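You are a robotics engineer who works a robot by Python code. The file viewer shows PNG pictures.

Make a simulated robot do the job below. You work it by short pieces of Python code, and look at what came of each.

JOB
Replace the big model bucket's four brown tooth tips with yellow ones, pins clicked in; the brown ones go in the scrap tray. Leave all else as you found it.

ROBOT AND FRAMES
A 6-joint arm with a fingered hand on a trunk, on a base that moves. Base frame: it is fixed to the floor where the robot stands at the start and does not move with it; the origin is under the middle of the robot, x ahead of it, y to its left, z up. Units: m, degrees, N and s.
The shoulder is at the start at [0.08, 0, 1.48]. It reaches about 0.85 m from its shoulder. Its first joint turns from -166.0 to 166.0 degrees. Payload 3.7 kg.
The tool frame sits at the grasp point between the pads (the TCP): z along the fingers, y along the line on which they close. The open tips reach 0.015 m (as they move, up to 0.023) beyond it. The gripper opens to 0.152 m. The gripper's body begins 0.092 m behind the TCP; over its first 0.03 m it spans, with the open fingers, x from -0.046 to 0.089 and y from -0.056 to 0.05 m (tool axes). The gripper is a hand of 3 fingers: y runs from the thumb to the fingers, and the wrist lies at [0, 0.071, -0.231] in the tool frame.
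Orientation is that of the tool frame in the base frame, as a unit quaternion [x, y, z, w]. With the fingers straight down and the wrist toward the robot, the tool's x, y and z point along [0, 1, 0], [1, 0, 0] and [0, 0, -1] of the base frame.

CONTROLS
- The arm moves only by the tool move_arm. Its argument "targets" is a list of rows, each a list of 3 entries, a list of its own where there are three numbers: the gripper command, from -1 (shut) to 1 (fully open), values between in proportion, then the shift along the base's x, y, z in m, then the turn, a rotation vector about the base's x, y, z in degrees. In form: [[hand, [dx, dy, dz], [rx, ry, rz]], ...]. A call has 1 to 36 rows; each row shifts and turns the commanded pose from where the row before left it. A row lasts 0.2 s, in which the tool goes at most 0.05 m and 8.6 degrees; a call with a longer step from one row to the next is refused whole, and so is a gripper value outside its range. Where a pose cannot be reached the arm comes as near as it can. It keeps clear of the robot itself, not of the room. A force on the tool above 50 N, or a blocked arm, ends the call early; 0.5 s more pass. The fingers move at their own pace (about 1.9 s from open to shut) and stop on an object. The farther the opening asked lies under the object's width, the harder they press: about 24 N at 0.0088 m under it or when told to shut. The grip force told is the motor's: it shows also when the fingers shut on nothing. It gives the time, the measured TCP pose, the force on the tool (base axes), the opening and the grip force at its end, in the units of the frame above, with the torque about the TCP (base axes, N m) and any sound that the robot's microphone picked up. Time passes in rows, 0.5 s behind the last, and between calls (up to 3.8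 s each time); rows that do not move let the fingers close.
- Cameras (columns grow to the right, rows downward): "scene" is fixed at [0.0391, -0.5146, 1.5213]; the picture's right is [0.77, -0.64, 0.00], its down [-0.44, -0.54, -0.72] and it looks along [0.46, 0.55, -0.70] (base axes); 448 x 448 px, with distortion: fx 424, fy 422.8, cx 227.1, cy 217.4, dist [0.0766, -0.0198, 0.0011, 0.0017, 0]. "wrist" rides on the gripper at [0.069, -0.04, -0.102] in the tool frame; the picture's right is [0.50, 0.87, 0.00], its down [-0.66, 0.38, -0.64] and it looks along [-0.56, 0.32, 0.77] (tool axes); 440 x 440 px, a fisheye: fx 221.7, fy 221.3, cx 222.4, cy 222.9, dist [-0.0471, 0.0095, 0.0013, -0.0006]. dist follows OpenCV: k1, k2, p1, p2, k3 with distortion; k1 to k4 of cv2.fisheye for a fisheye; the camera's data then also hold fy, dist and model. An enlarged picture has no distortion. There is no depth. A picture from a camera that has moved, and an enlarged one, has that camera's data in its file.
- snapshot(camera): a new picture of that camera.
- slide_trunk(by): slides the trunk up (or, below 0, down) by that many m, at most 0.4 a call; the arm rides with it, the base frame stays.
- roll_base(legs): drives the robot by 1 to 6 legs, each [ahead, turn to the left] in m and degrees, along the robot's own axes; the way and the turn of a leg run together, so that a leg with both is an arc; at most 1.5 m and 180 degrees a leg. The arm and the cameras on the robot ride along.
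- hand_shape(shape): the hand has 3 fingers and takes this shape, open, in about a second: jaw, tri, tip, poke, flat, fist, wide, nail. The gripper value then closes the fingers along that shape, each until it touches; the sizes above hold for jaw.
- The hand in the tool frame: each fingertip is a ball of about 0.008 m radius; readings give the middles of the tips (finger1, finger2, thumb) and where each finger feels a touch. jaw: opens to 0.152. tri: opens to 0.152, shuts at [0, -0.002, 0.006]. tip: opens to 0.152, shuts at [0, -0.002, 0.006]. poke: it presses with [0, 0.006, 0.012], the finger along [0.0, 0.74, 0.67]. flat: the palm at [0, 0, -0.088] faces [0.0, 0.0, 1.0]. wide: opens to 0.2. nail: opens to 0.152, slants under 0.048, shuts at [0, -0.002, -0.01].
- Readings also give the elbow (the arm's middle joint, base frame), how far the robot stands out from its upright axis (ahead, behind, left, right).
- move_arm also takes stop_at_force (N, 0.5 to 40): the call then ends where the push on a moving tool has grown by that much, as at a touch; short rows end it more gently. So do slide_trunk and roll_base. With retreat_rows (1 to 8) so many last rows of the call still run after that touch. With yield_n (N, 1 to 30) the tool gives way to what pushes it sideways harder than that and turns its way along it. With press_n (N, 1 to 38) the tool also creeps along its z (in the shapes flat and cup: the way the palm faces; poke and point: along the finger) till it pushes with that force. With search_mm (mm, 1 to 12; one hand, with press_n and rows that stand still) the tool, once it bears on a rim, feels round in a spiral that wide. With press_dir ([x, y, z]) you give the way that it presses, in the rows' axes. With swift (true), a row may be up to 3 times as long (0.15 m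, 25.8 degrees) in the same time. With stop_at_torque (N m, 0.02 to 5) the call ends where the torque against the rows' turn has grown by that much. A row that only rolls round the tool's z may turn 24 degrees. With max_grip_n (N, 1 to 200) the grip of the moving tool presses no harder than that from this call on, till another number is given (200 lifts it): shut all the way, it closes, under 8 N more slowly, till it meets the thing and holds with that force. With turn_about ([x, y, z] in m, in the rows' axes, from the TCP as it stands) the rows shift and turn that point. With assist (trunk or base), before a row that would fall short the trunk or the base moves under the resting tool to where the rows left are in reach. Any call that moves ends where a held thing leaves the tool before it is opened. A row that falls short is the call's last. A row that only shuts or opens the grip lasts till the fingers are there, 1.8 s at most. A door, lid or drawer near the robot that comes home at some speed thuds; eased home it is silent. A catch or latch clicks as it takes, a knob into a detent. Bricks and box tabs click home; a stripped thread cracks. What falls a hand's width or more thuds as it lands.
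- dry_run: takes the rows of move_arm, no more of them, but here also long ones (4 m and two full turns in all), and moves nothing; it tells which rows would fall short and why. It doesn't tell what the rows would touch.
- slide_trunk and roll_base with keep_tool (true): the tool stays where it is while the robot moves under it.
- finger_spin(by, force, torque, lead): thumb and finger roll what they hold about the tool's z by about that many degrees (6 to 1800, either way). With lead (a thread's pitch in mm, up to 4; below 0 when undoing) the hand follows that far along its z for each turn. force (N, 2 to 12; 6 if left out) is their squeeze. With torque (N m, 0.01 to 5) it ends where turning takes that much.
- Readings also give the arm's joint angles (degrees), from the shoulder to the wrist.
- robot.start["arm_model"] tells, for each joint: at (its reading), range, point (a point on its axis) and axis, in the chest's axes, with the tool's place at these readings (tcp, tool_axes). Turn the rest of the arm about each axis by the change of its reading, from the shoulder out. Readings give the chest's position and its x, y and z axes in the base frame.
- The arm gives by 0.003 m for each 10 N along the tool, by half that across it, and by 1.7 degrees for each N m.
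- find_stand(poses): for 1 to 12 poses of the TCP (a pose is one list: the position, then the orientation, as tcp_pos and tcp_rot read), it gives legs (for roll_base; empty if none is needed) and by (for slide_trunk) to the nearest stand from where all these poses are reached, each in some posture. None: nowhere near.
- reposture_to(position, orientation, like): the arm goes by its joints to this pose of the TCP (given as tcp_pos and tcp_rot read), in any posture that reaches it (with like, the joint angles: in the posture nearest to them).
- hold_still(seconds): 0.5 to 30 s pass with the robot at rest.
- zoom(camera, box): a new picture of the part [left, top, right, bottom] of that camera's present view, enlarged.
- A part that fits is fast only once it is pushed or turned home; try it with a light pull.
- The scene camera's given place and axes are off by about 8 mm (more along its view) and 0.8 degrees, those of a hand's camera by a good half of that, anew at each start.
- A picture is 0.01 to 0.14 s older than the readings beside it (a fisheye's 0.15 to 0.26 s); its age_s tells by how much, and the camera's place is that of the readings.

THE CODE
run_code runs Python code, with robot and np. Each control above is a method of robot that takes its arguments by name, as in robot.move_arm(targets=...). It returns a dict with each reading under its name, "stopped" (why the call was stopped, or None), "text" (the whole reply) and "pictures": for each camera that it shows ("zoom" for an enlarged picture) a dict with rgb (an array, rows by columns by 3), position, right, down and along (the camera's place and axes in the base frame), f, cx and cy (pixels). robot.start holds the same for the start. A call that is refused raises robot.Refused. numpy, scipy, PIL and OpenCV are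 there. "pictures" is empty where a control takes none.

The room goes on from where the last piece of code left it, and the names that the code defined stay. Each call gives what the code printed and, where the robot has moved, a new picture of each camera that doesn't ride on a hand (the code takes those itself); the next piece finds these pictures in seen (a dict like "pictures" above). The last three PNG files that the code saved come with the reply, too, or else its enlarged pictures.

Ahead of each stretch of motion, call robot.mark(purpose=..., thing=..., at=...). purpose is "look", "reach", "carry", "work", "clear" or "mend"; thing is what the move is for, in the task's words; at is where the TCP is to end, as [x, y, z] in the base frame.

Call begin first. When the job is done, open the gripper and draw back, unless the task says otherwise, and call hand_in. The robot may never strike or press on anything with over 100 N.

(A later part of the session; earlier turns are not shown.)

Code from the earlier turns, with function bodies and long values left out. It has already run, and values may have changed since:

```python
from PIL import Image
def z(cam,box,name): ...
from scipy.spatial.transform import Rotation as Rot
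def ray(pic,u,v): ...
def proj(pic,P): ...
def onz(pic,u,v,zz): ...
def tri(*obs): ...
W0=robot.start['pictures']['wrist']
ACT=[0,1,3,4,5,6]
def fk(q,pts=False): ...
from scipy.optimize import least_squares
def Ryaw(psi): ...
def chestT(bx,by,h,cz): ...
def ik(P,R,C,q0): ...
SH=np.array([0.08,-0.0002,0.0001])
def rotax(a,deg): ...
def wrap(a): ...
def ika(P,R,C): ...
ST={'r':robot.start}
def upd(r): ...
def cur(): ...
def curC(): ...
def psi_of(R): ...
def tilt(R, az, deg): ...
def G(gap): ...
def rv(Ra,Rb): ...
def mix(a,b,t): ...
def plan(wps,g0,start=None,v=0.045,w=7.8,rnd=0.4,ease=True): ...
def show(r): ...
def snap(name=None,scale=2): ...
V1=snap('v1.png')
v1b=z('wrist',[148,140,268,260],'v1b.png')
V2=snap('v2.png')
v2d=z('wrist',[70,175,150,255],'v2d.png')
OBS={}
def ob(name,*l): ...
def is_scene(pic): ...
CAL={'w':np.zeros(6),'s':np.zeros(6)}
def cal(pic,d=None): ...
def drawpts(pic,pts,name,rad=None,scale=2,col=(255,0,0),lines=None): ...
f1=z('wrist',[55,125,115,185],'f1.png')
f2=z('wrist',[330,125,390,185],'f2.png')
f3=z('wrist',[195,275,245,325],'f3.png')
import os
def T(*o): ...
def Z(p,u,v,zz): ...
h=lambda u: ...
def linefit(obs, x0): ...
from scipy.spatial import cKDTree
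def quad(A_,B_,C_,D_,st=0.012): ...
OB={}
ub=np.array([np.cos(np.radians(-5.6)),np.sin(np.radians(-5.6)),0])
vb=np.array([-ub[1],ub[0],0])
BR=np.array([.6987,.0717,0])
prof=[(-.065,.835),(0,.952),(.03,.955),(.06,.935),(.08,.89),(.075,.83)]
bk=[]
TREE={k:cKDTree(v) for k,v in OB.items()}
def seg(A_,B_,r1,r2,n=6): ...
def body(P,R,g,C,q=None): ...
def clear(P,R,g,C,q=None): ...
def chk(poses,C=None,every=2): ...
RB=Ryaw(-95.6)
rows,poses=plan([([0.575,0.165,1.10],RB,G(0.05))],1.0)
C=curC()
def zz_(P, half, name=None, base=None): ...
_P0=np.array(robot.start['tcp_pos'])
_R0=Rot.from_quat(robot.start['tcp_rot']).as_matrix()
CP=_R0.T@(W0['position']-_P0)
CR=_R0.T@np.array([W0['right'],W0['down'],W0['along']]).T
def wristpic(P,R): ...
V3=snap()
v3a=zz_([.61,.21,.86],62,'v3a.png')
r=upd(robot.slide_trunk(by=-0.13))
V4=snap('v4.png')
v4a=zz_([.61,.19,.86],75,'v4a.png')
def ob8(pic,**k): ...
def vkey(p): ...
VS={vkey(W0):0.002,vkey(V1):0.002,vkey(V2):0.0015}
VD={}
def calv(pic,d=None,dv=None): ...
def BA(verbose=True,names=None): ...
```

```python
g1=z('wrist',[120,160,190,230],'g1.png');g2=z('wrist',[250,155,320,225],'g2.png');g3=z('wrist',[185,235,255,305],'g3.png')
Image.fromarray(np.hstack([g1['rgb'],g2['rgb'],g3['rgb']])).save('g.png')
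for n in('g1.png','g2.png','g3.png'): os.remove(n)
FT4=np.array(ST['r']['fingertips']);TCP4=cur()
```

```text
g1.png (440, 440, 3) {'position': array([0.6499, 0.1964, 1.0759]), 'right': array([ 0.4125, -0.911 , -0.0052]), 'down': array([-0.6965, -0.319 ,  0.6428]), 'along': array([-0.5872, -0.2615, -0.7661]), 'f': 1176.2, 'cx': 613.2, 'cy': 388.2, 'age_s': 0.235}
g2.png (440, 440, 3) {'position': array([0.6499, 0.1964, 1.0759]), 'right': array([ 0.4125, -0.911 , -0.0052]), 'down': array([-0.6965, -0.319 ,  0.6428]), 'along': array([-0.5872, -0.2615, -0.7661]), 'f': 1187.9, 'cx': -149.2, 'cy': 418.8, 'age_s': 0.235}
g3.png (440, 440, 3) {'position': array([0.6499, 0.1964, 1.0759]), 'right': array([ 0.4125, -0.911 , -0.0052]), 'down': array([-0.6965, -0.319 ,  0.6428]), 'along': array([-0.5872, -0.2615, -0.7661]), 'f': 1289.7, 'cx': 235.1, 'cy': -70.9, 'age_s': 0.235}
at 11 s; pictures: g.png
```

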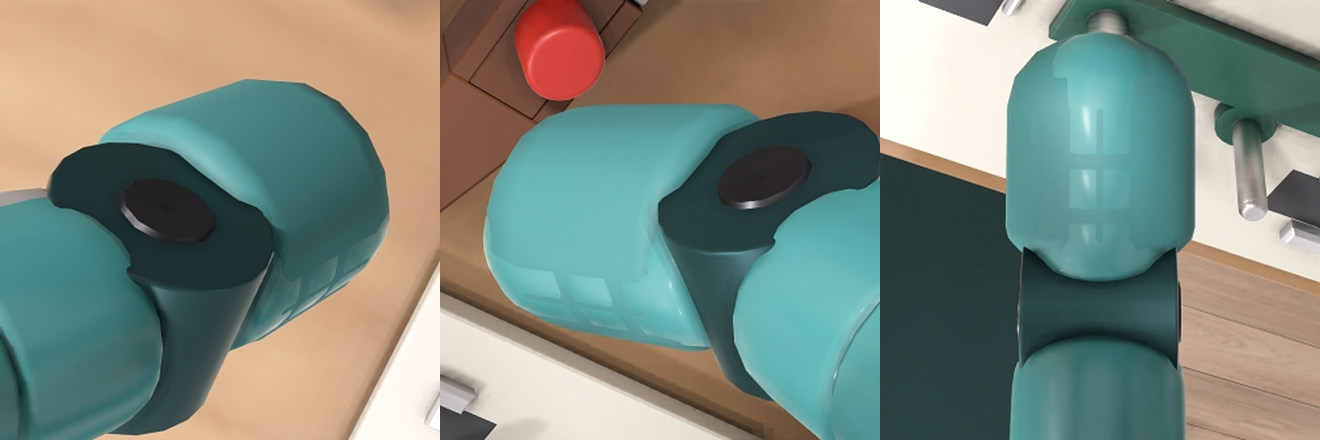

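```python
def toolcam(pic,d=None):
    # the picture's camera expressed in the tool frame (calibrated)
    q={k:v for k,v in pic.items()};q['position']=CP0.copy();q['right'],q['down'],q['along']=CR0.T
    return cal(q,CAL['w'] if d is None else d)
CPs=[];CRs=[]
for pic,(P,R) in((W0,(_P0,_R0)),(V4,TCP4)):
    CPs.append(R.T@(pic['position']-P));CRs.append(R.T@np.array([pic['right'],pic['down'],pic['along']]).T)
print(CPs,CRs[1].T)
CP0=np.mean(CPs,0);CR0=Rot.from_matrix(CRs).mean().as_matrix()
def fpt(an,r_,zz,s):
    e=np.array([np.cos(np.radians(an)),np.sin(np.radians(an)),0]);t=np.array([-e[1],e[0],0]);return e*r_+t*s+[0,0,zz]
def resf(x,al):
    d=CAL['w'].copy();d[0]=x[0];d[1]=x[1];d[2]=al;s=x[2];o=[]
    for (r_,zz),(pl,ul),(pr,ur),(pf,uf1,uf2) in(((x[3],x[4]),(f1,(160,260)),(f2,(242,270)),(f3,(130,338),(312,338))),((x[5],x[6]),(g1,(169,207)),(g2,(322,175)),(g3,(139,312),(300,312)))):
        o+=list(proj(toolcam(pl,d),fpt(270,r_,zz,s))-ul)+list(proj(toolcam(pr,d),fpt(30,r_,zz,-s))-ur)
        o+=list(proj(toolcam(pf,d),fpt(150,r_,zz,s))-uf1)+list(proj(toolcam(pf,d),fpt(150,r_,zz,-s))-uf2)
    return np.r_[o,(x[1]-.0008)*3000]
for al in(0,.0074,.015):
    rr=least_squares(resf,[0,0,.009,.085,-.015,.045,-.012],args=(al,),x_scale=.001);print(al,rr.x*1000,rr.fun.round(0))
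```

```text
[array([ 0.0696, -0.0404, -0.1019]), array([ 0.0705, -0.0425, -0.1026])] [[ 0.4997  0.8663 -0.0011]
 [-0.6634  0.3818 -0.6435]
 [-0.557   0.3222  0.7655]]
0 [  1.7749   0.8      9.1502  86.2744 -22.1041  48.2499 -18.0202] [ 13.   1.   8.  -6.  12.   2.   7.   3. -21. -32. -22.  30.   8.   1.   7.   1.   0.]
0.0074 [  1.7138   0.8      8.6116  81.1954 -21.1844  45.4094 -17.3409] [ 13.   1.   8.  -6.  12.   2.   7.   3. -21. -32. -22.  30.   8.   1.   7.   1.   0.]
0.015 [  1.6511   0.8      8.0583  75.9792 -20.2399  42.4922 -16.6433] [ 13.   1.   8.  -6.  12.   2.   7.   3. -21. -32. -22.  30.   8.   1.   7.   1.   0.]
at 11 s; pictures: none, as the robot has not moved
```

```python
r=robot.snapshot(camera='wrist');print(r['text']);print(r.keys())
p=r['pictures']['wrist'];print(p['position'])
r2=robot.snapshot(camera='wrist');print(r2['text'],r2['pictures']['wrist']['position'])
```

```text
taken
dict_keys(['stopped', 'text', 'taken', 'pictures'])
[0.6499 0.1964 1.0759]
taken [0.6499 0.1964 1.0759]
at 11 s; pictures: none, as the robot has not moved
```

```python
s40,c40=np.sin(np.radians(40)),np.cos(np.radians(40));er=np.array([np.sqrt(3)/2,-.5,0])
CR0=np.array([[.5,np.sqrt(3)/2,0],-c40*er+[0,0,-s40],-s40*er+[0,0,c40]]).T;CP0=np.array([.0693,-.04,-.1019]);CP,CR=CP0,CR0
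def pose_of(pic):
    Rc=Rot.from_matrix(np.array([pic['right'],pic['down'],pic['along']]).T).as_matrix();R=Rc@CR0.T;return pic['position']-R@CP0,R
def upd(r): ST['r']=r;ST['pose']=None;return r
def cur():
    if ST.get('pose') is None: ST['pose']=pose_of(robot.snapshot(camera='wrist')['pictures']['wrist'])
    return ST['pose'][0].copy(),ST['pose'][1].copy()
ST['pose']=None
print(cur(),pose_of(V3),pose_of(V2)[0])
def go(wps,g0=None,check=False,**kw):
    pk={k:kw.pop(k) for k in('v','w','rnd','ease') if k in kw}
    rows,poses=plan(wps,ST['g'] if g0 is None else g0,**pk)
    if check: chk(poses,every=check);print(len(rows),robot.dry_run(targets=rows[:36])['text'][:400]);return
    rows+= [[rows[-1][0],[0,0,0],[0,0,0]]]*kw.pop('still',0)
    for i in range(0,len(rows),36):
        r=upd(robot.move_arm(targets=rows[i:i+36],**kw))
        if r['stopped']: break
    ST['g']=rows[-1][0];show(r);print('rest',cur()[0],np.degrees(rv(poses[-1][1],cur()[1])).round(2));return r
ST['g']=G(.05)
go([([.5936,.1655,.908],RB,G(.032))])
v5a=zz_([.60,.165,.865],60,'v5a.png');V5=snap('v5.png')
```

```text
(array([0.5768, 0.1639, 0.974 ]), array([[ 0.9952, -0.0983, -0.0021],
       [-0.0983, -0.9951,  0.0047],
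       [-0.0026, -0.0045, -1.    ]])) (array([0.5774, 0.1638, 1.103 ]), array([[ 0.9948, -0.1015, -0.0011],
       [-0.1014, -0.9948,  0.0049],
       [-0.0016, -0.0047, -1.    ]])) [ 0.7674 -0.0385  1.199 ]
{'stopped': None, 'time_s': 12.2, 'tcp_pos': [0.5937, 0.1647, 0.9081], 'contact_force': [-0.6, 0.2, -0.7], 'ft_torque': [-0.01, 0.01, -0.01], 'finger_gap': 0.0356, 'finger_force': 0.2, 'joint angles': [-98.5, 32.9, 0.0, 77.4, 29.5, -83.1, 133.7], 'robot x, y, heading': [0.1614, -0.1001, -64.1], 'chest position': [0.1613, -0.1017, 1.3504]} psi -95.73
fingertips: [[0.0216, 0.0118, 0.0056], [-0.0212, 0.0133, 0.0059], [0.0, -0.0255, 0.0063]] | joints allow a turn about the tool's z of: [30.0, -90.0]
rest [0.5955 0.1652 0.9095] [-0.27  0.02 -0.16]
at 12 s; pictures: scene, v5a.png, v5.png
```

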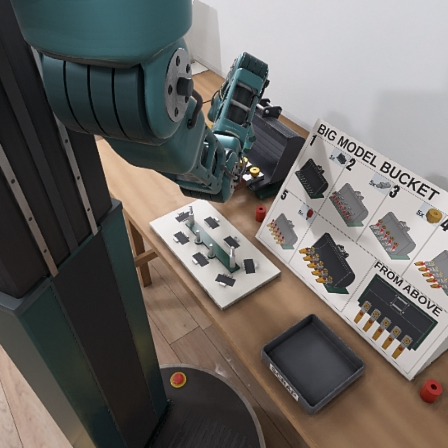

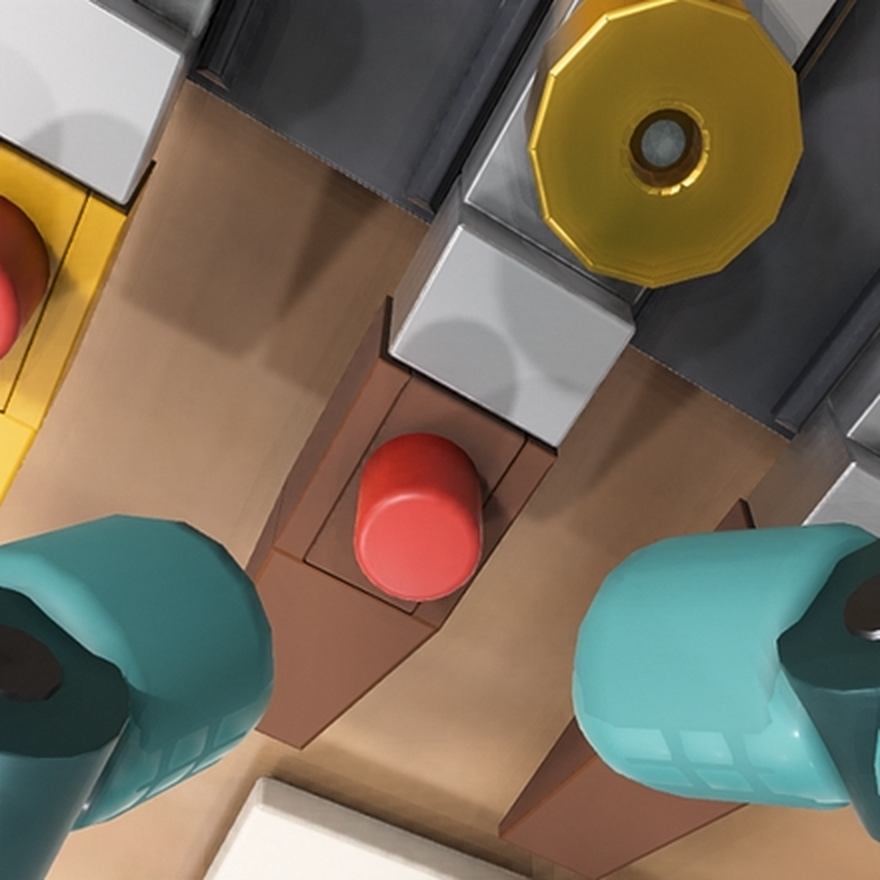

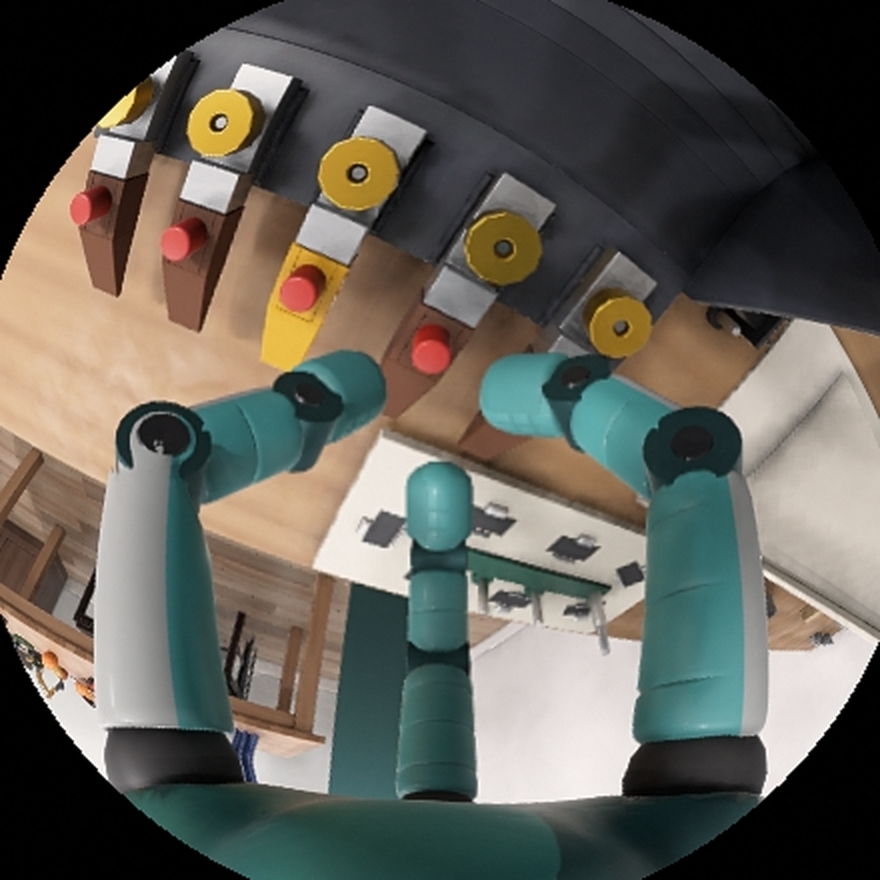

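```python
ob8(v5a,pin4=(418,546),nut4=(669,147),b4L=(390,352),b4R=(557,447),t4R=(301,749),b3R=(122,205),plate1=(263,778),c4L=(458,224),c4R=(634,325),m4L=(272,548),m4R=(440,628))
ob8(v4a,c4L=(548,606),c4R=(613,650),m4L=(470,750),m4R=(529,789))
ob8(v3a,c4L=(579,626),c4R=(628,661))
ob8(V5,pin1=(85,208),pin2=(180,243),pin3=(297,292),nut2=(219,123),nut3=(357,173),nut5=(621,327),a4L=(509,173),a3L=(368,106),a3R=(427,127),t2R=(198,330),t2L=(166,318))
X=BA(False)
for n in 'pin1 pin2 pin3 pin4 pin5 nut4 b4L b4R c4L c4R m4L m4R t4L t4R plate1 boardfoot'.split(): print(n,X[n])
P,R=cur();dv=VD[vkey(V5)]
print('pin in tool',R.T@(X['pin4']-P-dv[:3]))
for al,la in((.0074,.0042),(.0074,.002),(.012,.002)):
    d=CAL['w'].copy();d[0]=la;d[2]=al
    o,dd=ray(toolcam(v5a,d),h(418),h(546));print(al,la,o,[o+dd*t for t in(np.linalg.norm(X['pin4']-calv(v5a)['position']),)])
```

```text
[0.1966 0.432  1.0456] [ 0.4  0.  -0.1] [ 0.03  0.   -0.13]
[0.6499 0.1964 1.0759] [ 0.2  0.2 -1.3] [ 0.02 -0.03 -0.05]
[0.6505 0.1961 1.205 ] [ 0.3 -0.2  0.1] [-0.04 -0.08  0.18]
[0.6685 0.1985 1.0112] [-0.5 -0.   1.3] [0.02 0.5  0.02]
[0.6755 0.2635 1.3259] [-0.1  3.  -0.2] [-0.04  0.01  0.07]
[ 0.7934 -0.0233  1.325 ] [-0.  -1.3  0.2] [ 0.05 -0.09 -0.06]
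w [ 4.4412 -1.8238  6.7096] [-0.0635 -0.0513 -0.2665] sd [1.7775 2.7848 2.7791] [0.1303 0.1263 0.19  ]
s [-2.0861 -0.8767 -0.4565] [ 0.5283 -0.2328 -0.3003]
pin1 [0.6117 0.3217 0.8691]
pin2 [0.6065 0.27   0.8695]
pin3 [0.6015 0.2185 0.8687]
pin4 [0.5959 0.1663 0.8695]
pin5 [0.5911 0.1145 0.8692]
nut4 [0.6419 0.1616 0.8692]
b4L [0.6091 0.1757 0.8564]
b4R [0.6072 0.1543 0.8571]
c4L [0.6254 0.1748 0.8601]
c4R [0.6234 0.1537 0.8587]
m4L [0.5838 0.1796 0.8608]
m4R [0.5803 0.1571 0.858 ]
t4L [0.5462 0.1809 0.8447]
t4R [0.5431 0.1628 0.8413]
plate1 [0.5092 0.161  0.8099]
boardfoot [ 0.7144 -0.0347  0.8027]
pin in tool [ 0.0009 -0.0014  0.0412]
0.0074 0.0042 [ 0.0685 -0.0347 -0.0951] [array([ 0.0013, -0.0014,  0.0422])]
0.0074 0.002 [ 0.0674 -0.0366 -0.0951] [array([ 0.0002, -0.0033,  0.0422])]
0.012 0.002 [ 0.0648 -0.0351 -0.0915] [array([-0.0024, -0.0018,  0.0458])]
at 12 s; pictures: none, as the robot has not moved
```

```python
P,R=cur()
tg=P+R@np.array([0,-.0025,0])
go([(tg+[0,0,-.028],R,G(.023))],still=1)
v6a=zz_(X['pin4'],45,'v6a.png')
P,R=cur()
r=upd(robot.move_arm(targets=[[G(.023),[0,0,-.002],[0,0,0]]]*8,stop_at_force=1.5));show(r);print(cur()[0])
v7a=zz_(X['pin4'],45,'v7a.png')
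```

```text
{'stopped': None, 'time_s': 13.1, 'tcp_pos': [0.5926, 0.1666, 0.8813], 'contact_force': [-0.5, -1.2, 0.2], 'ft_torque': [-0.04, -0.01, 0.0], 'finger_gap': 0.0221, 'finger_force': 0.1, 'joint angles': [-98.6, 32.0, 0.0, 72.7, 29.9, -78.1, 130.9], 'robot x, y, heading': [0.1614, -0.1001, -64.1], 'chest position': [0.161, -0.102, 1.3504]} psi -95.62
fingertips: [[0.014, 0.0074, 0.0051], [-0.0138, 0.0079, 0.0049], [-0.0004, -0.0173, 0.006]] | joints allow a turn about the tool's z of: [30.0, -70.0]
rest [0.5952 0.1651 0.8809] [ 0.04 -0.13  0.12]
{'stopped': "stopped in row 7: the force on the tool changed by as much as was asked; the commanded pose now lies on the row's line, as far along as the tool got", 'time_s': 14.9, 'tcp_pos': [0.5928, 0.1663, 0.8694], 'contact_force': [-0.1, 0.7, 0.0], 'ft_torque': [0.02, -0.02, 0.0], 'finger_gap': 0.0219, 'finger_force': 0.2, 'joint angles': [-98.7, 31.9, 0.0, 70.6, 30.0, -76.1, 129.9], 'robot x, y, heading': [0.1614, -0.1001, -64.1], 'chest position': [0.1611, -0.1018, 1.3503]} psi -95.62
fingertips: [[0.0167, 0.0097, 0.0059], [-0.0169, 0.0105, 0.0061], [0.0, -0.0201, 0.0058]] | touch: [[0.0168, 0.0068, 0.0162], -, -] | joints allow a turn about the tool's z of: [30.0, -70.0] | stopped in row 7: the force on the tool changed by as much as was asked; the commanded pose now lies on the row's line, as far along as the tool got
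[0.5964 0.1658 0.8712]
at 15 s; pictures: scene, v6a.png, v7a.png
```

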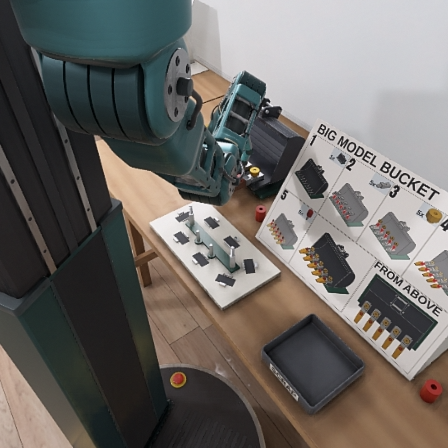

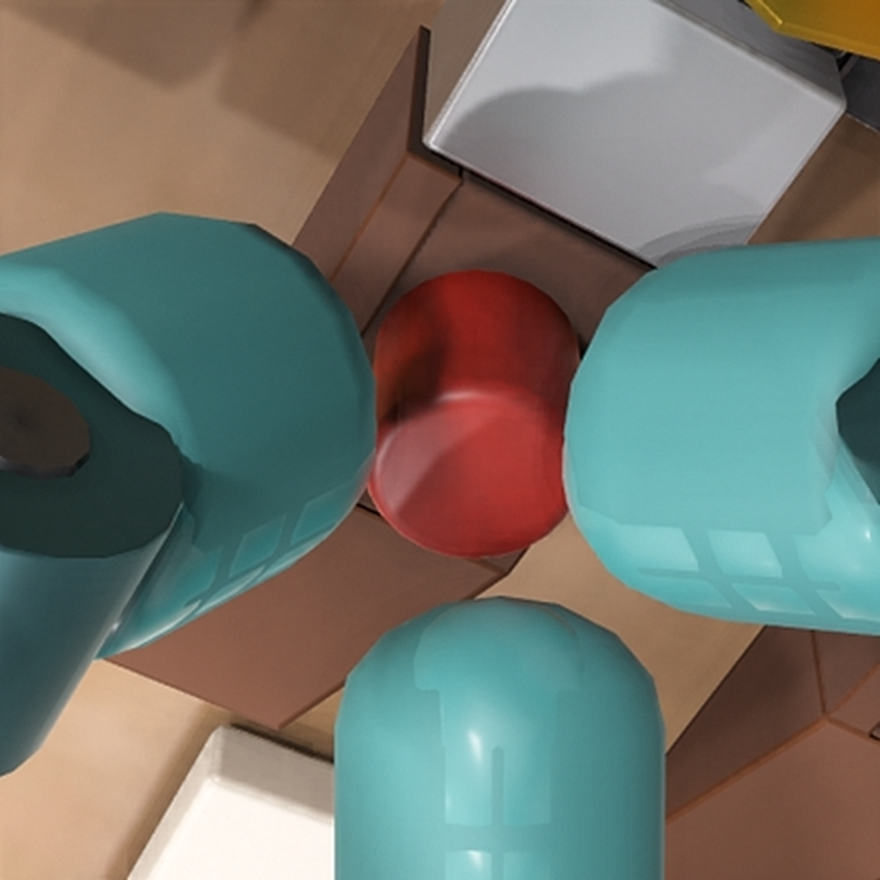

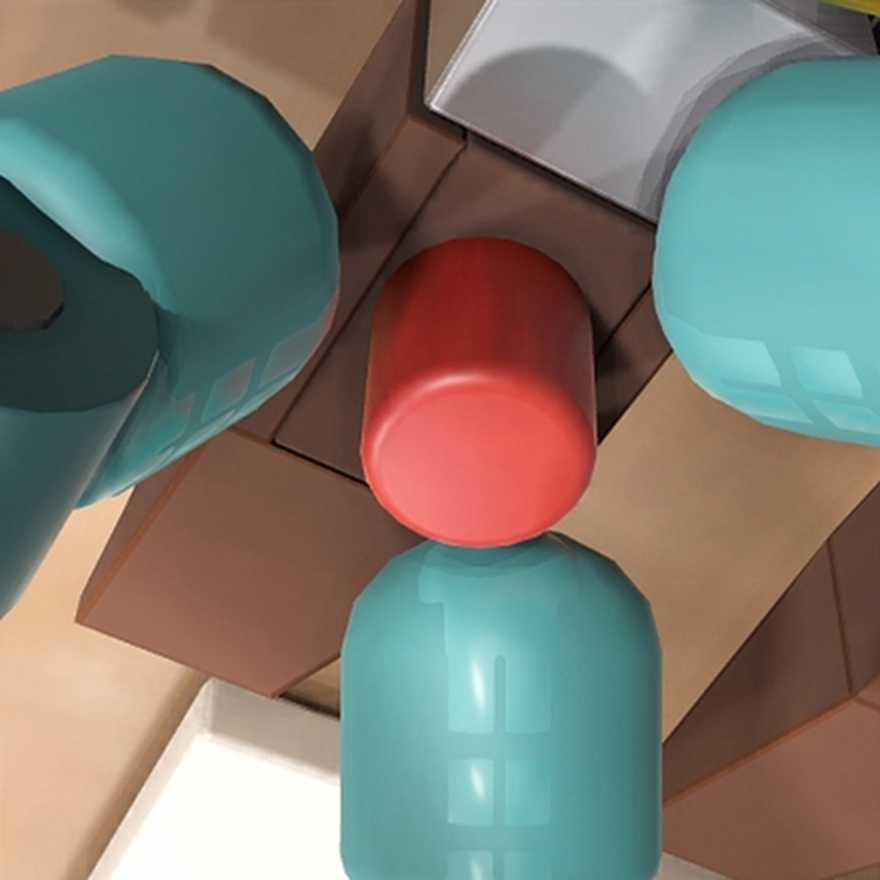

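```python
def cur():
    r=ST['r'];return np.array(r['tcp_pos'],float),Rot.from_quat(r['tcp_rot']).as_matrix()
LOG=[]
def upd(r): ST['r']=r;LOG.append({k:v for k,v in r.items() if k!='pictures'});return r
def setpose(pic,P,R):
    pic['tcp']=(np.array(P,float),R);pic['position']=P+R@CP0;pic['right'],pic['down'],pic['along']=(R@CR0).T;return pic
def snap(name=None,scale=2):
    p=robot.snapshot(camera='wrist')['pictures']['wrist'];setpose(p,*cur())
    if name: Image.fromarray(p['rgb']).resize((440*scale,440*scale),Image.LANCZOS).save(name)
    return p
def zbox(box,name=None):
    pic=robot.zoom(camera='wrist',box=[int(x) for x in box])['pictures']['zoom'];setpose(pic,*cur())
    if name: Image.fromarray(pic['rgb']).resize((880,880),Image.LANCZOS).save(name)
    return pic
def zz_(P,half,name=None):
    c=proj(cal(wristpic(*cur())),P)
    x0=int(np.clip(round(c[0]-half),0,440-2*half));y0=int(np.clip(round(c[1]-half),0,440-2*half))
    return zbox([x0,y0,x0+2*half,y0+2*half],name)
for p in(V3,v3a): setpose(p,*v3a['tcp'])
for p in(V4,v4a): setpose(p,*TCP4)
for p in(V5,v5a): setpose(p,np.array([0.5937,0.1647,0.9081]),Ryaw(-95.73))
setpose(v6a,np.array([0.5926,0.1666,0.8813]),Ryaw(-95.62));setpose(v7a,*cur())
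print(cur()[1],v3a['tcp'][1],TCP4[1])
ob8(v6a,b4L=(427,143),c4R=(845,104),plate1=(219,727),t4R=(280,727),pin4=(474,481))
ob8(v7a,b4L=(429,103),plate1=(208,678),t4R=(274,696),t4L=(77,622),pin4=(478,466))
VD.clear()
for k in(V3,V4,V5,v6a,v7a): VS[vkey(k)]=0.0004
VS[vkey(V1)]=.003;VS[vkey(V2)]=.002
X=BA(False)
for n in 'pin1 pin2 pin3 pin4 pin5 nut4 b4L b4R c4L c4R m4L m4R t4L t4R plate1 boardfoot'.split(): print(n,X[n])
P,R=cur();print('pin in tool',R.T@(X['pin4']-P-VD[vkey(v7a)][:3]))
```

```text
[[ 0.9952 -0.0979  0.0018]
 [-0.0979 -0.9952 -0.0041]
 [ 0.0022  0.0039 -1.    ]] [[ 0.995  -0.0999 -0.0017]
 [-0.0998 -0.995   0.0061]
 [-0.0023 -0.0059 -1.    ]] [[ 0.9952 -0.0979 -0.0017]
 [-0.0979 -0.9952  0.0061]
 [-0.0023 -0.0059 -1.    ]]
[0.1966 0.432  1.0456] [-0.3  0.1 -0.2] [ 0.06  0.02 -0.14]
[0.6485 0.194  1.0752] [-0.2  0.8 -0.8] [ 0.16  0.02 -0.06]
[0.6485 0.1954 1.2043] [ 0.3 -0.3  0.4] [-0.13 -0.15  0.13]
[0.6655 0.1996 0.9832] [ 0.7 -0.2 -0.5] [-0.03 -0.01  0.05]
[0.6655 0.1997 0.9713] [ 0.2  0.3 -0. ] [ 0.04  0.1  -0.03]
[0.6666 0.1976 1.01  ] [-1.2 -0.5  2.6] [-0.06  0.34  0.02]
[0.6755 0.2635 1.3259] [-1.1  3.1 -0.4] [-0.04 -0.02  0.09]
[ 0.7934 -0.0233  1.325 ] [-0.7 -1.4  0.2] [ 0.06 -0.1  -0.04]
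w [ 3.1522 -0.5669  4.855 ] [-0.1367 -0.0241 -0.3383] sd [1.7726 2.7721 3.0694] [0.1193 0.1309 0.1966]
s [-3.5104 -1.3892 -1.9095] [ 0.5628 -0.245  -0.4335]
pin1 [0.609  0.3217 0.8718]
pin2 [0.6039 0.27   0.8721]
pin3 [0.599  0.2187 0.8713]
pin4 [0.5934 0.1665 0.8729]
pin5 [0.5888 0.1149 0.8718]
nut4 [0.6394 0.162  0.8719]
b4L [0.6067 0.1759 0.8591]
b4R [0.6048 0.1547 0.8597]
c4L [0.623  0.1751 0.8627]
c4R [0.621  0.154  0.8614]
m4L [0.5814 0.1798 0.8632]
m4R [0.5763 0.1567 0.8572]
t4L [0.5427 0.1807 0.8441]
t4R [0.5408 0.163  0.8436]
plate1 [0.5076 0.1614 0.8112]
boardfoot [ 0.7122 -0.0339  0.8055]
pin in tool [ 0.0005  0.0001 -0.0035]
at 15 s; pictures: none, as the robot has not moved
```

```python
P,R=cur();Ptouch=P.copy()
r=upd(robot.move_arm(targets=[[G(.02),(R@[-.0005,-.0006,-.0005]).tolist(),[0,0,0]],[-1,[0,0,0],[0,0,0]],[-1,[0,0,0],[0,0,0]],[-1,[0,0,0],[0,0,0]]]));show(r);ST['g']=-1
v8a=zz_(X['pin4'],45,'v8a.png')
```

```text
{'stopped': None, 'time_s': 17.0, 'tcp_pos': [0.5935, 0.1664, 0.8686], 'contact_force': [-0.5, 0.1, -1.7], 'ft_torque': [0.03, 0.0, 0.04], 'finger_gap': 0.0085, 'finger_force': 23.5, 'joint angles': [-98.9, 31.9, 0.0, 70.6, 30.0, -76.1, 130.1], 'robot x, y, heading': [0.1614, -0.1001, -64.1], 'chest position': [0.1615, -0.1016, 1.3503]} psi -95.73
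mean force: [0.31, -0.16, -0.09] | fingertips: [[0.01, 0.0064, 0.0053], [-0.0108, 0.0058, 0.0059], [0.0001, -0.012, 0.0058]] | touch: [[0.0057, 0.0038, 0.0062], [-0.0055, 0.0042, 0.0062], [-0.0007, -0.0062, 0.0063]] | joints allow a turn about the tool's z of: [30.0, -70.0]
at 17 s; pictures: scene, v8a.png
```

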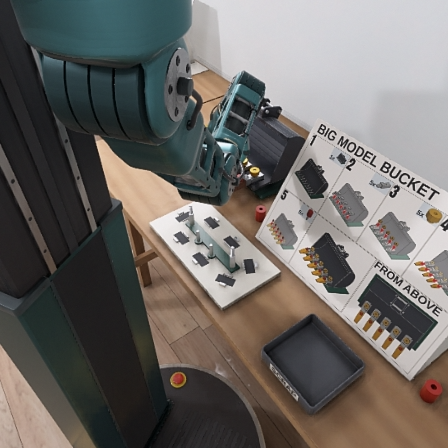

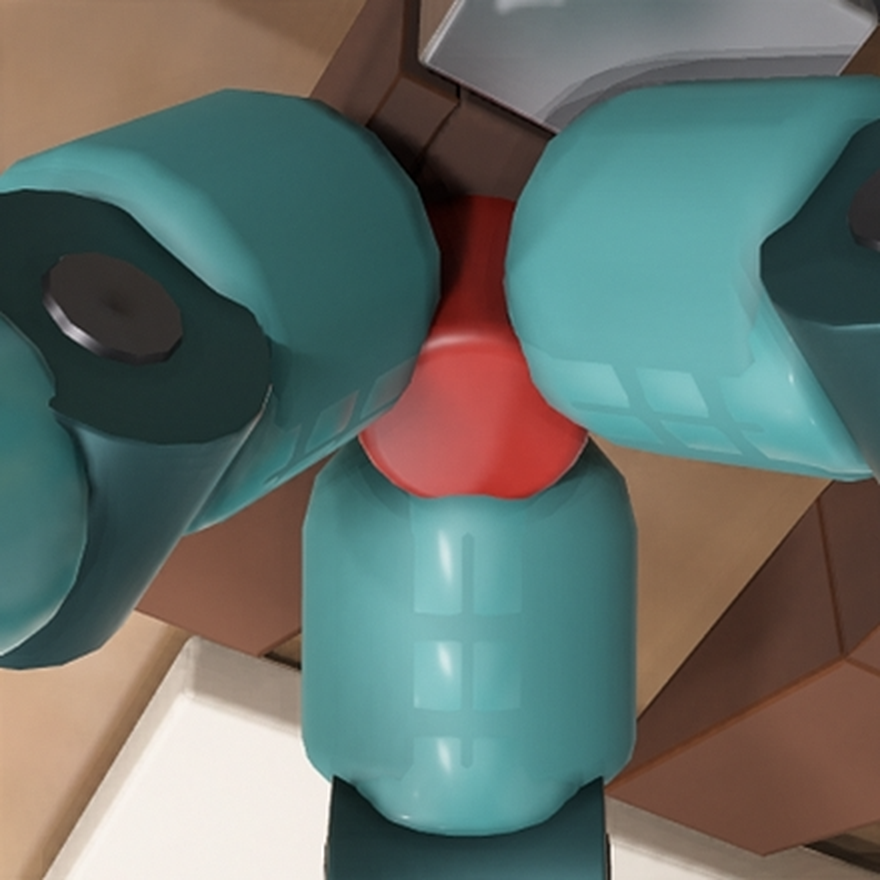

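```python
Ppin4=cur()[0].copy()
robot.mark(purpose='work',thing='pin of the fourth tooth',at=(Ppin4+[0,0,.034]).tolist())
r=upd(robot.move_arm(targets=[[-1,[0,0,.002],[0,0,0]]]*2+[[-1,[0,0,.005],[0,0,0]]]*6,stop_at_force=25));show(r)
P,R=cur();v9a=zz_(P+[0,0,-.025],45,'v9a.png')
```

```text
{'stopped': None, 'time_s': 20.2, 'tcp_pos': [0.5921, 0.1675, 0.9041], 'contact_force': [-0.5, -0.4, -0.9], 'ft_torque': [0.01, 0.02, 0.05], 'finger_gap': 0.009, 'finger_force': 23.5, 'joint angles': [-99.0, 32.8, 0.0, 76.5, 29.3, -81.9, 133.5], 'robot x, y, heading': [0.1614, -0.1001, -64.1], 'chest position': [0.1611, -0.1018, 1.3504]} psi -95.73
fingertips: [[0.01, 0.0064, 0.0053], [-0.0108, 0.0058, 0.0059], [0.0005, -0.011, 0.0051]] | touch: [[0.006, 0.0046, 0.0053], [-0.0057, 0.004, 0.0062], [0.0001, -0.0063, 0.0058]] | joints allow a turn about the tool's z of: [30.0, -80.0] | heard: pop
at 20 s; pictures: scene, v9a.png
```

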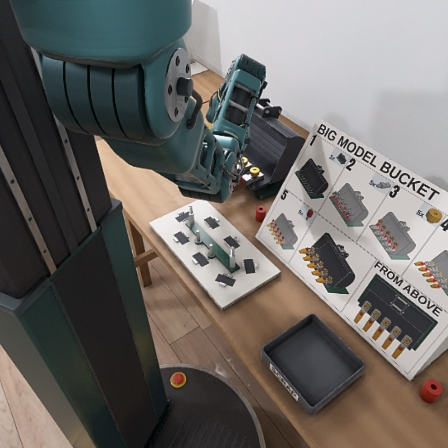

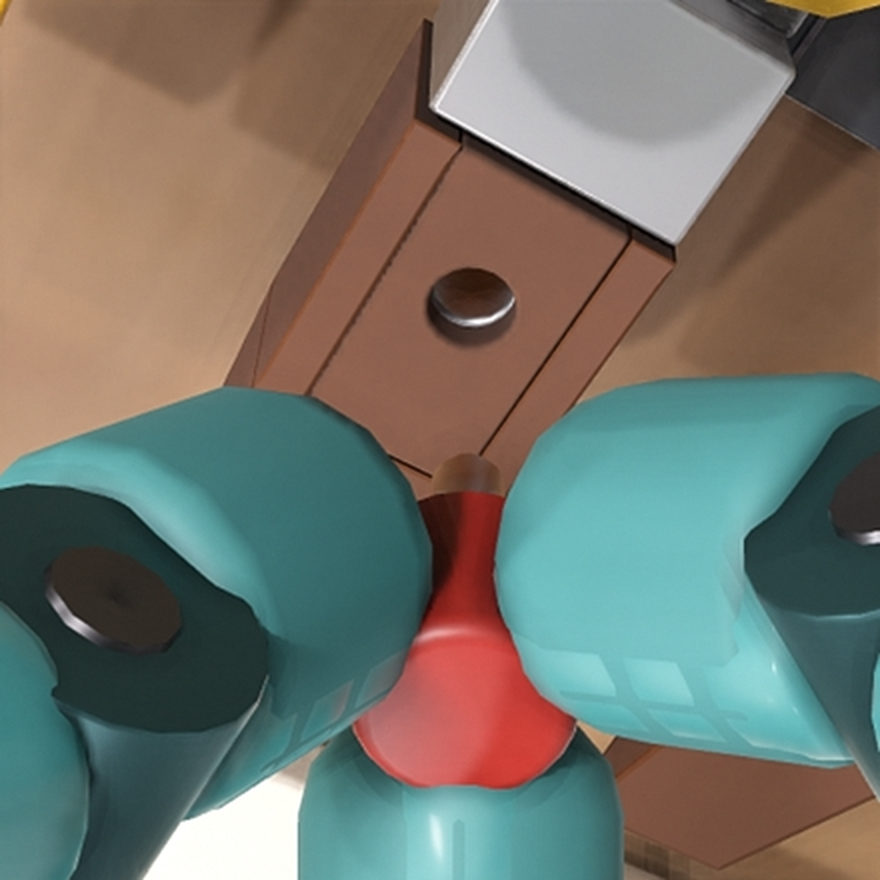

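```python
PINREF=v9a
ob8(v9a,hole4=(473,307),b4L=(432,108),b4R=(676,244),c4R=(795,69))
ob8(v8a,b4L=(421,62),plate1=(189,638),t4R=(263,656))
for k in(v8a,v9a): VS[vkey(k)]=0.0005
X=BA(False,[n for n in OBS if len(OBS[n])>1])
for n in OBS:
    if n in X:
        s=[]
        for p,u,v in OBS[n]:
            nm=[k for k in('V3','v3a','V4','v4a','V5','v5a','v6a','v7a','v8a','v9a') if globals()[k] is p]
            if nm:
                q=calv(p);e=proj(q,X[n])-[u,v];s.append((nm[0],tuple(np.round(e*np.linalg.norm(X[n]-q['position'])/q['f']*1000,1).tolist())))
        if s: print(n,s)
print(v5a['f'],v5a['cx'],v5a['cy'],v9a['f'],v9a['cx'],v9a['cy'])
```

```text
[0.1966 0.432  1.0456] [-0.   0.1 -0.2] [ 0.05  0.02 -0.14]
[0.6485 0.194  1.0752] [-0.1  0.6 -1. ] [ 0.14 -0.02 -0.04]
[0.6485 0.1954 1.2043] [ 0.3 -0.3  0.3] [-0.15 -0.18  0.14]
[0.6651 0.2008 1.0059] [-0.3  0.1  0.2] [ 0.02  0.05 -0.01]
[0.6655 0.1996 0.9832] [ 1.  -0.4 -0.7] [-0.06 -0.05  0.07]
[0.6655 0.1997 0.9713] [ 0.4  0.1 -0.2] [ 0.02  0.05 -0.01]
[0.6665 0.1999 0.9703] [-0.7  1.1  0.4] [ 0.05  0.11 -0.06]
[0.6666 0.1976 1.01  ] [-1.  -0.7  2.5] [-0.09  0.3   0.03]
[0.6755 0.2635 1.3259] [-0.4  3.1 -0.4] [-0.03 -0.02  0.1 ]
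[ 0.7934 -0.0233  1.325 ] [-0.1 -1.6  0.2] [ 0.06 -0.12 -0.04]
w [3.1365 0.54   3.4419] [-0.0903 -0.0171 -0.2982] sd [1.7667 2.7492 3.0502] [0.119  0.1305 0.1956]
s [-3.7092 -1.254  -3.1456] [ 0.6233 -0.2084 -0.4278]
pin1 [('v3a', (0.2, 0.7)), ('V4', (-0.7, 0.0)), ('V5', (-1.3, -0.1))]
pin2 [('v3a', (0.1, 0.4)), ('v4a', (0.2, 0.2)), ('V5', (-1.6, -0.1))]
pin3 [('v3a', (0.3, -0.2)), ('v4a', (-0.4, -0.1)), ('V5', (0.5, 0.0))]
pin4 [('v3a', (0.3, 0.9)), ('v4a', (-0.2, 1.2)), ('v5a', (-0.1, 0.3)), ('v6a', (0.0, -0.4)), ('v7a', (0.1, -0.2))]
pin5 [('v3a', (0.4, 0.6)), ('v4a', (0.3, 0.9))]
nut1 [('v3a', (-0.2, 0.3)), ('V4', (0.4, 0.6))]
nut2 [('v3a', (0.4, 0.2)), ('v4a', (-0.1, 0.2)), ('V5', (-0.2, -0.2))]
nut3 [('v3a', (0.3, -0.0)), ('v4a', (-0.0, 0.1)), ('V5', (0.1, 0.0))]
nut4 [('v3a', (0.3, 0.2)), ('v4a', (-0.2, -0.2)), ('v5a', (-0.2, -0.0))]
nut5 [('v3a', (-0.2, -0.3)), ('v4a', (-0.8, -0.5)), ('V5', (0.5, 0.4))]
plate1 [('V4', (0.2, -1.1)), ('v5a', (-0.3, -0.1)), ('v6a', (-0.1, 0.3)), ('v7a', (-0.1, 0.3)), ('v8a', (0.2, 0.1))]
t3a [('v3a', (0.5, 0.7)), ('v4a', (0.8, 0.2))]
t3b [('v3a', (0.7, 0.6)), ('v4a', (0.9, 0.1))]
boardfoot [('V4', (-1.5, -0.2))]
a2L [('v3a', (0.3, 0.2)), ('v4a', (-0.1, -0.0))]
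a2R [('v3a', (-0.4, -1.3)), ('v4a', (0.4, 0.2))]
a3L [('v3a', (0.2, 0.0)), ('v4a', (-0.4, 0.2)), ('V5', (0.4, -0.4))]
a3R [('v3a', (-0.1, -1.1)), ('v4a', (-0.4, -0.4)), ('V5', (-0.2, 1.0))]
a4L [('v3a', (0.5, 0.4)), ('v4a', (0.2, -0.0)), ('V5', (-1.1, -0.2))]
a4R [('v3a', (-0.7, -0.6)), ('v4a', (-0.5, -0.6))]
a5L [('v3a', (0.1, -0.5)), ('v4a', (-0.1, 0.2))]
a5R [('v3a', (-0.5, -0.6)), ('v4a', (0.2, 0.1))]
b2L [('v3a', (0.1, -0.5)), ('v4a', (0.4, -0.6))]
b2R [('v3a', (-0.4, -0.4)), ('v4a', (0.6, -0.7))]
b3L [('v3a', (0.1, -0.4)), ('v4a', (0.1, -0.1))]
b3R [('v3a', (-0.6, 0.1)), ('v4a', (-0.2, 0.2)), ('v5a', (0.3, -0.3))]
b4L [('v3a', (0.4, -0.2)), ('v4a', (0.0, -0.4)), ('v5a', (-0.0, 0.1)), ('v6a', (0.1, 0.0)), ('v7a', (0.0, -0.0)), ('v9a', (-0.1, 0.0)), ('v8a', (-0.0, 0.0))]
b4R [('v3a', (-0.5, 0.0)), ('v4a', (0.0, -0.1)), ('v5a', (0.0, -0.0)), ('v9a', (0.1, 0.1))]
b5L [('v3a', (0.4, 0.3)), ('v4a', (-0.3, 0.4))]
b5R [('v3a', (0.1, 0.6)), ('v4a', (-0.1, 0.4))]
t2L [('v3a', (-0.4, -0.4)), ('v4a', (-0.1, -0.2)), ('V5', (1.2, 1.0))]
t2R [('v3a', (-0.3, 0.1)), ('v4a', (-0.1, -0.5)), ('V5', (0.9, 0.9))]
t4L [('v3a', (0.5, 0.4)), ('v4a', (0.2, -0.2)), ('v7a', (-0.1, -0.0))]
t4R [('v3a', (-0.2, 0.0)), ('v4a', (0.0, -0.2)), ('v5a', (0.2, 0.1)), ('v6a', (0.2, -0.0)), ('v7a', (-0.0, 0.0)), ('v8a', (-0.3, -0.0))]
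c4L [('v5a', (0.2, 0.0)), ('v4a', (-0.6, -0.1)), ('v3a', (-0.2, 0.0))]
c4R [('v5a', (0.0, 0.0)), ('v4a', (-0.0, 0.3)), ('v3a', (-0.3, -0.3)), ('v6a', (0.0, 0.0)), ('v9a', (-0.0, -0.0))]
m4L [('v5a', (0.1, 0.0)), ('v4a', (-0.4, -0.1))]
m4R [('v5a', (-0.2, -0.0)), ('v4a', (1.4, -0.6))]
706.7 229.3 416.1 1017.2 242.1 373.2
at 20 s; pictures: none, as the robot has not moved
```

```python
VZ={vkey(V3):.002,vkey(V4):.003,vkey(V5):.004}
VS[vkey(V3)]=.002
OBS['m4R']=[o for o in OBS['m4R'] if o[0] is not v4a];OBS['a2R']=OBS['a2R'][:1]
ob8(v7a,base4=(481,322))
CON=[]
def BA(verbose=True,names=None):
    names=names or [n for n in OBS if len(OBS[n])>1 or n in X0S]
    X0=np.array([X0S[n] if n in X0S else tri(*[(cal(p),u,v) for p,u,v in OBS[n]])[0] for n in names])
    pics={id(p):p for n in names for p,u,v in OBS[n]}
    views=sorted({vkey(p) for p in pics.values() if not is_scene(p)});nv=len(views);vi={k:i for i,k in enumerate(views)}
    sc={k:is_scene(p) for k,p in pics.items()};SG={}
    for n,P in zip(names,X0):
        for p,u,v in OBS[n]:
            q=cal(p);dist=np.linalg.norm(P-q['position']);fe=q['f']
            if q.get('model') is None: fe=q['f']/((P-q['position'])@q['along']/dist)**1.5
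            SG[n,id(p)]=(np.hypot(0.8,fe*np.hypot(0.0002/dist,0.0008)),dist/fe*1000)
    def res(x,det=False):
        dw,ds=x[:6],x[6:12];DV=x[12:12+6*nv].reshape(-1,6);X=x[12+6*nv:].reshape(-1,3)
        cp={k:(cal(p,ds) if sc[k] else calv(p,dw,DV[vi[vkey(p)]])) for k,p in pics.items()}
        out=[];dd={}
        for n,P in zip(names,X):
            for p,u,v in OBS[n]:
                e=proj(cp[id(p)],P)-[u,v];sg,mm=SG[n,id(p)];out+=list(e/sg)
                if det: dd.setdefault(n,[]).append(round(float(np.linalg.norm(e)*mm),1))
        out+=list(dw[:3]/[.004,.004,.012])+list(dw[3:]/0.006)+list(ds[:3]/[.006,.006,.015])+list(ds[3:]/0.01)
        for k,d in zip(views,DV):
            s=VS.get(k,0.0006);out+=list(d[:3]/[s,s,VZ.get(k,0.0006)])+list(d[3:]/0.002)
        XX=dict(zip(names,X))
        for f in CON: out+=list(f(XX,lambda p:DV[vi[vkey(p)]]))
        return dd if det else np.array(out)
    x0=np.r_[CAL['w'],CAL['s'],np.concatenate([VD.get(k,np.zeros(6)) for k in views]),X0.ravel()]
    r=least_squares(res,x0,x_scale=0.001,loss='soft_l1',f_scale=2,max_nfev=25)
    CAL['w']=r.x[:6];CAL['s']=r.x[6:12];X=dict(zip(names,r.x[12+6*nv:].reshape(-1,3)))
    for k,d in zip(views,r.x[12:12+6*nv].reshape(-1,6)): VD[k]=d;print(np.array(k),(d[:3]*1000).round(1),np.degrees(d[3:]).round(2))
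    sd=np.sqrt(np.diag(np.linalg.inv(r.jac.T@r.jac)))
    print('w',CAL['w'][:3]*1000,np.degrees(CAL['w'][3:]),'sd',sd[:3]*1000,np.degrees(sd[3:6]),'cost',r.cost);print('s',CAL['s'][:3]*1000,np.degrees(CAL['s'][3:]))
    return X
def intool(Pw,pic,dv): P,R=pic['tcp'];return R.T@(Pw-P-dv(pic)[:3])
X0S={'hole4':np.array([.5934,.1665,.854])}
OBS.pop('base4')
CON=[lambda X,dv:intool(X['pin4'],v8a,dv)[:2]/.0002,
     lambda X,dv:[(intool((X['b4R']*2+X['c4R'])/3,v7a,dv)[2]-.0162)/.0003],
     lambda X,dv:(X['hole4']-X['pin4'])[:2]/.0004]
X=BA()
for n in 'pin1 pin2 pin3 pin4 pin5 hole4 nut4 b4L b4R c4L c4R m4L t4L t4R plate1 boardfoot Ahole Bhole rack1 rack2'.split(): print(n,X[n])
print(toolcam(v9a)['position'])
```

```text
[0.1966 0.432  1.0456] [-0.6  1.  -0.2] [ 0.08  0.02 -0.1 ]
[0.6485 0.194  1.0752] [ 0.2  0.5 -0.7] [ 0.13 -0.08 -0.06]
[0.6485 0.1954 1.2043] [ 2.  -1.5  0.8] [-0.03 -0.04  0.12]
[0.6651 0.2008 1.0059] [-0.2  0.   0.2] [ 0.    0.04 -0.  ]
[0.6655 0.1996 0.9832] [ 1.  -0.4 -0.5] [-0.07 -0.06  0.07]
[0.6655 0.1997 0.9713] [ 0.3  0.  -0. ] [ 0.01  0.03 -0.01]
[0.6665 0.1999 0.9703] [-0.7  1.   0.5] [ 0.06  0.13 -0.07]
[0.6666 0.1976 1.01  ] [-0.8 -0.7  3.5] [-0.11  0.17  0.05]
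[0.6755 0.2635 1.3259] [-2.1  2.  -0.3] [-0.04  0.01  0.07]
[ 0.7934 -0.0233  1.325 ] [-1.3 -1.9  0.2] [ 0.04 -0.06 -0.03]
w [ 1.6061 -4.6808 10.3527] [-0.2087  0.0099 -0.5188] sd [0.5013 0.7985 1.2503] [0.1285 0.1232 0.1778] cost 111.36554776064705
s [-2.2328 -0.3968  1.37  ] [ 0.3701 -0.3542 -0.5365]
pin1 [0.608  0.3229 0.8648]
pin2 [0.603  0.2711 0.8651]
pin3 [0.5983 0.2196 0.8645]
pin4 [0.5929 0.1673 0.8662]
pin5 [0.5885 0.1158 0.8651]
hole4 [0.5929 0.1673 0.8525]
nut4 [0.639  0.1629 0.8654]
b4L [0.6061 0.1768 0.8525]
b4R [0.6042 0.1555 0.8527]
c4L [0.6224 0.1759 0.8559]
c4R [0.6204 0.1549 0.8546]
m4L [0.581  0.1806 0.8572]
t4L [0.542  0.1813 0.8374]
t4R [0.5401 0.1635 0.8368]
plate1 [0.5068 0.162  0.8044]
boardfoot [ 0.7122 -0.0327  0.7991]
Ahole [0.9213 0.3876 0.8151]
Bhole [ 0.8383 -0.1786  0.8158]
rack1 [ 0.4362 -0.5895  0.8184]
rack2 [ 0.4728 -0.5952  0.8183]
[ 0.0674 -0.0371 -0.091 ]
at 20 s; pictures: none, as the robot has not moved
```

```python
Rk=Ryaw(-165)
wp=[([.575,.16,.95],Ryaw(-100)),([.49,-.03,.97],tilt(Ryaw(-130),10,8)),([.48,-.32,1.0],tilt(Ryaw(-160),-25,18)),([.50,-.60,1.05],tilt(Rk,-40,32))]
go(wp,check=2)
```

```text
0 [0.584 0.164 0.927] psi -98 D 0.502 (29, [-99, 32, 83, 28, -86, 138]) [(0.058, 'bucket', 'cam'), (0.122, 'board', 'palm')]
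2 [0.547 0.097 0.957] psi -110 D 0.41 (21, [-97, 21, 109, 23, -94, 151]) [(0.093, 'board', 'finger'), (0.116, 'bucket', 'cam')]
4 [0.512 0.016 0.965] psi -122 D 0.326 (16, [-90, 8, 130, 19, -97, 156]) [(0.069, 'board', 'cam'), (0.124, 'stand', 'finger')]
6 [ 0.491 -0.07   0.974] psi -133 D 0.267 (4, [-78, -1, 143, 19, -98, 155]) [(0.09, 'board', 'cam'), (0.104, 'stand', 'finger')]
8 [ 0.486 -0.159  0.983] psi -143 D 0.241 (-2, [-58, -5, 149, 26, -99, 149]) [(0.096, 'board', 'finger'), (0.144, 'stand', 'finger')]
10 [ 0.483 -0.248  0.993] psi -151 D 0.241 (-2, [-37, -4, 149, 35, -101, 141]) [(0.099, 'board', 'finger'), (0.208, 'stand', 'finger')]
12 [ 0.483 -0.336  1.004] psi -157 D 0.264 (3, [-19, 2, 144, 43, -102, 135]) [(0.101, 'board', 'finger'), (0.196, 'small', 'finger')]
14 [ 0.487 -0.425  1.019] psi -159 D 0.305 (12, [-8, 10, 135, 48, -102, 128]) [(0.101, 'board', 'finger'), (0.173, 'small', 'finger')]
16 [ 0.494 -0.512  1.034] psi -160 D 0.358 (17, [-1, 18, 123, 51, -98, 120]) [(0.12, 'board', 'finger'), (0.186, 'small', 'finger')]
18 [ 0.499 -0.587  1.048] psi -161 D 0.408 (21, [4, 26, 110, 53, -94, 113]) [(0.162, 'board', 'finger'), (0.225, 'small', 'finger')]
19 [ 0.5  -0.6   1.05] psi -161 D 0.418 (22, [4, 27, 108, 54, -93, 111]) [(0.172, 'board', 'finger'), (0.233, 'small', 'finger')]
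20 would fall short: row 8, 9, 10, 11, 12, 13 (row 8: joint 3 at its end (1 is at the shoulder); short by 0.006 m and 1.0 degrees; another posture of the arm reaches the last pose; with assist the robot looks for a place from which the rows are in reach)
fingertips at the last pose, as now bent (base frame): [[0.498, -0.613, 1.048], [0.495, -0.596, 1.039], [0.512, -0.599, 1.049]]
at 20 s; pictures: scene
```

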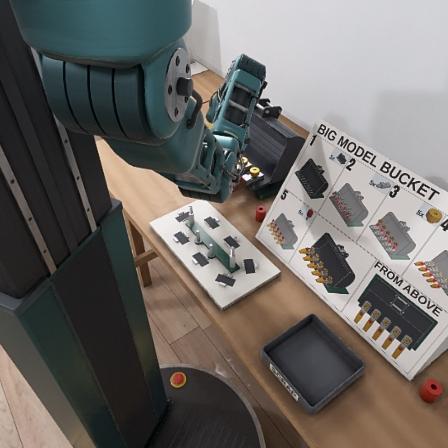

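```python
wp=[([.578,.16,.935],Ryaw(-99)),([.51,-.02,.93],tilt(Ryaw(-132),10,3)),([.495,-.30,.935],tilt(Ryaw(-168),-25,8)),([.50,-.62,1.04],tilt(Ryaw(-168),-40,32))]
go(wp,check=2)
```

```text
0 [0.583 0.162 0.925] psi -98 D 0.501 (30, [-99, 32, 83, 28, -85, 138]) [(0.058, 'bucket', 'cam'), (0.12, 'board', 'palm')]
2 [0.55  0.087 0.933] psi -112 D 0.421 (22, [-95, 19, 107, 22, -90, 150]) [(0.076, 'board', 'finger'), (0.091, 'bucket', 'cam')]
4 [0.522 0.006 0.931] psi -127 D 0.356 (15, [-88, 7, 123, 18, -92, 157]) [(0.033, 'board', 'cam'), (0.093, 'small', 'finger')]
6 [ 0.507 -0.078  0.931] psi -139 D 0.313 (14, [-76, -1, 133, 17, -92, 157]) [(0.044, 'board', 'cam'), (0.084, 'stand', 'finger')]
8 [ 0.502 -0.164  0.933] psi -150 D 0.296 (10, [-59, -5, 137, 21, -92, 152]) [(0.054, 'board', 'cam'), (0.119, 'stand', 'finger')]
10 [ 0.498 -0.249  0.937] psi -160 D 0.297 (10, [-41, -4, 137, 26, -93, 146]) [(0.055, 'board', 'finger'), (0.18, 'stand', 'finger')]
12 [ 0.496 -0.334  0.95 ] psi -166 D 0.309 (13, [-26, 0, 134, 32, -95, 139]) [(0.062, 'board', 'finger'), (0.157, 'small', 'finger')]
14 [ 0.497 -0.416  0.973] psi -167 D 0.331 (18, [-13, 7, 129, 39, -96, 131]) [(0.07, 'board', 'finger'), (0.131, 'small', 'finger')]
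16 [ 0.498 -0.498  1.   ] psi -166 D 0.365 (20, [-4, 15, 121, 45, -95, 123]) [(0.094, 'board', 'finger'), (0.15, 'small', 'finger')]
18 [ 0.499 -0.579  1.027] psi -164 D 0.41 (23, [2, 24, 110, 51, -92, 115]) [(0.151, 'board', 'finger'), (0.204, 'small', 'finger')]
20 [ 0.5  -0.62  1.04] psi -164 D 0.436 (26, [5, 28, 103, 54, -89, 110]) [(0.185, 'board', 'finger'), (0.234, 'small', 'finger')]
21 every row is in reach
fingertips at the last pose, as now bent (base frame): [[0.498, -0.633, 1.038], [0.496, -0.615, 1.029], [0.512, -0.619, 1.04]]
at 20 s; pictures: scene
```

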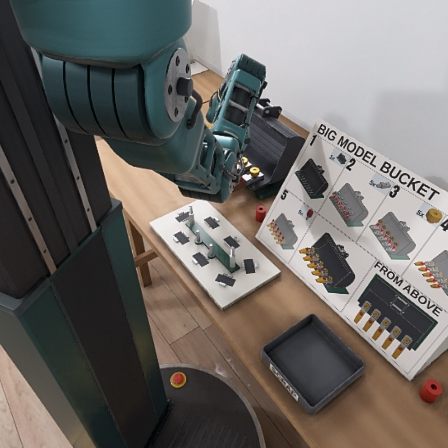

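```python
wp=[([.575,.16,.935],Ryaw(-99)),([.495,-.01,.935],tilt(Ryaw(-130),10,2)),([.487,-.30,.935],tilt(Ryaw(-168),-25,8)),([.50,-.62,1.04],tilt(Ryaw(-168),-40,32))]
robot.mark(purpose='carry',thing='pin to the pin rack',at=[.436,-.59,.835])
go(wp,still=1)
V6=snap('v6.png')
```

```text
{'stopped': None, 'time_s': 24.8, 'tcp_pos': [0.5005, -0.6215, 1.0399], 'contact_force': [-0.2, 0.2, 0.2], 'ft_torque': [0.01, -0.01, 0.0], 'finger_gap': 0.009, 'finger_force': 24.6, 'joint angles': [5.4, 28.7, 0.0, 102.2, 53.7, -89.3, 109.6], 'robot x, y, heading': [0.1614, -0.1, -64.1], 'chest position': [0.161, -0.102, 1.3504]} psi -163.69
fingertips: [[0.01, 0.0064, 0.0053], [-0.0108, 0.0058, 0.0059], [0.0005, -0.011, 0.0051]] | touch: [[0.0055, 0.0042, 0.0059], [-0.0055, 0.0037, 0.0058], [0.0004, -0.0069, 0.0053]] | joints allow a turn about the tool's z of: [60.0, -40.0]
rest [ 0.5005 -0.6215  1.0399] [-0.01 -0.05 -0.17]
at 25 s; pictures: scene, v6.png
```

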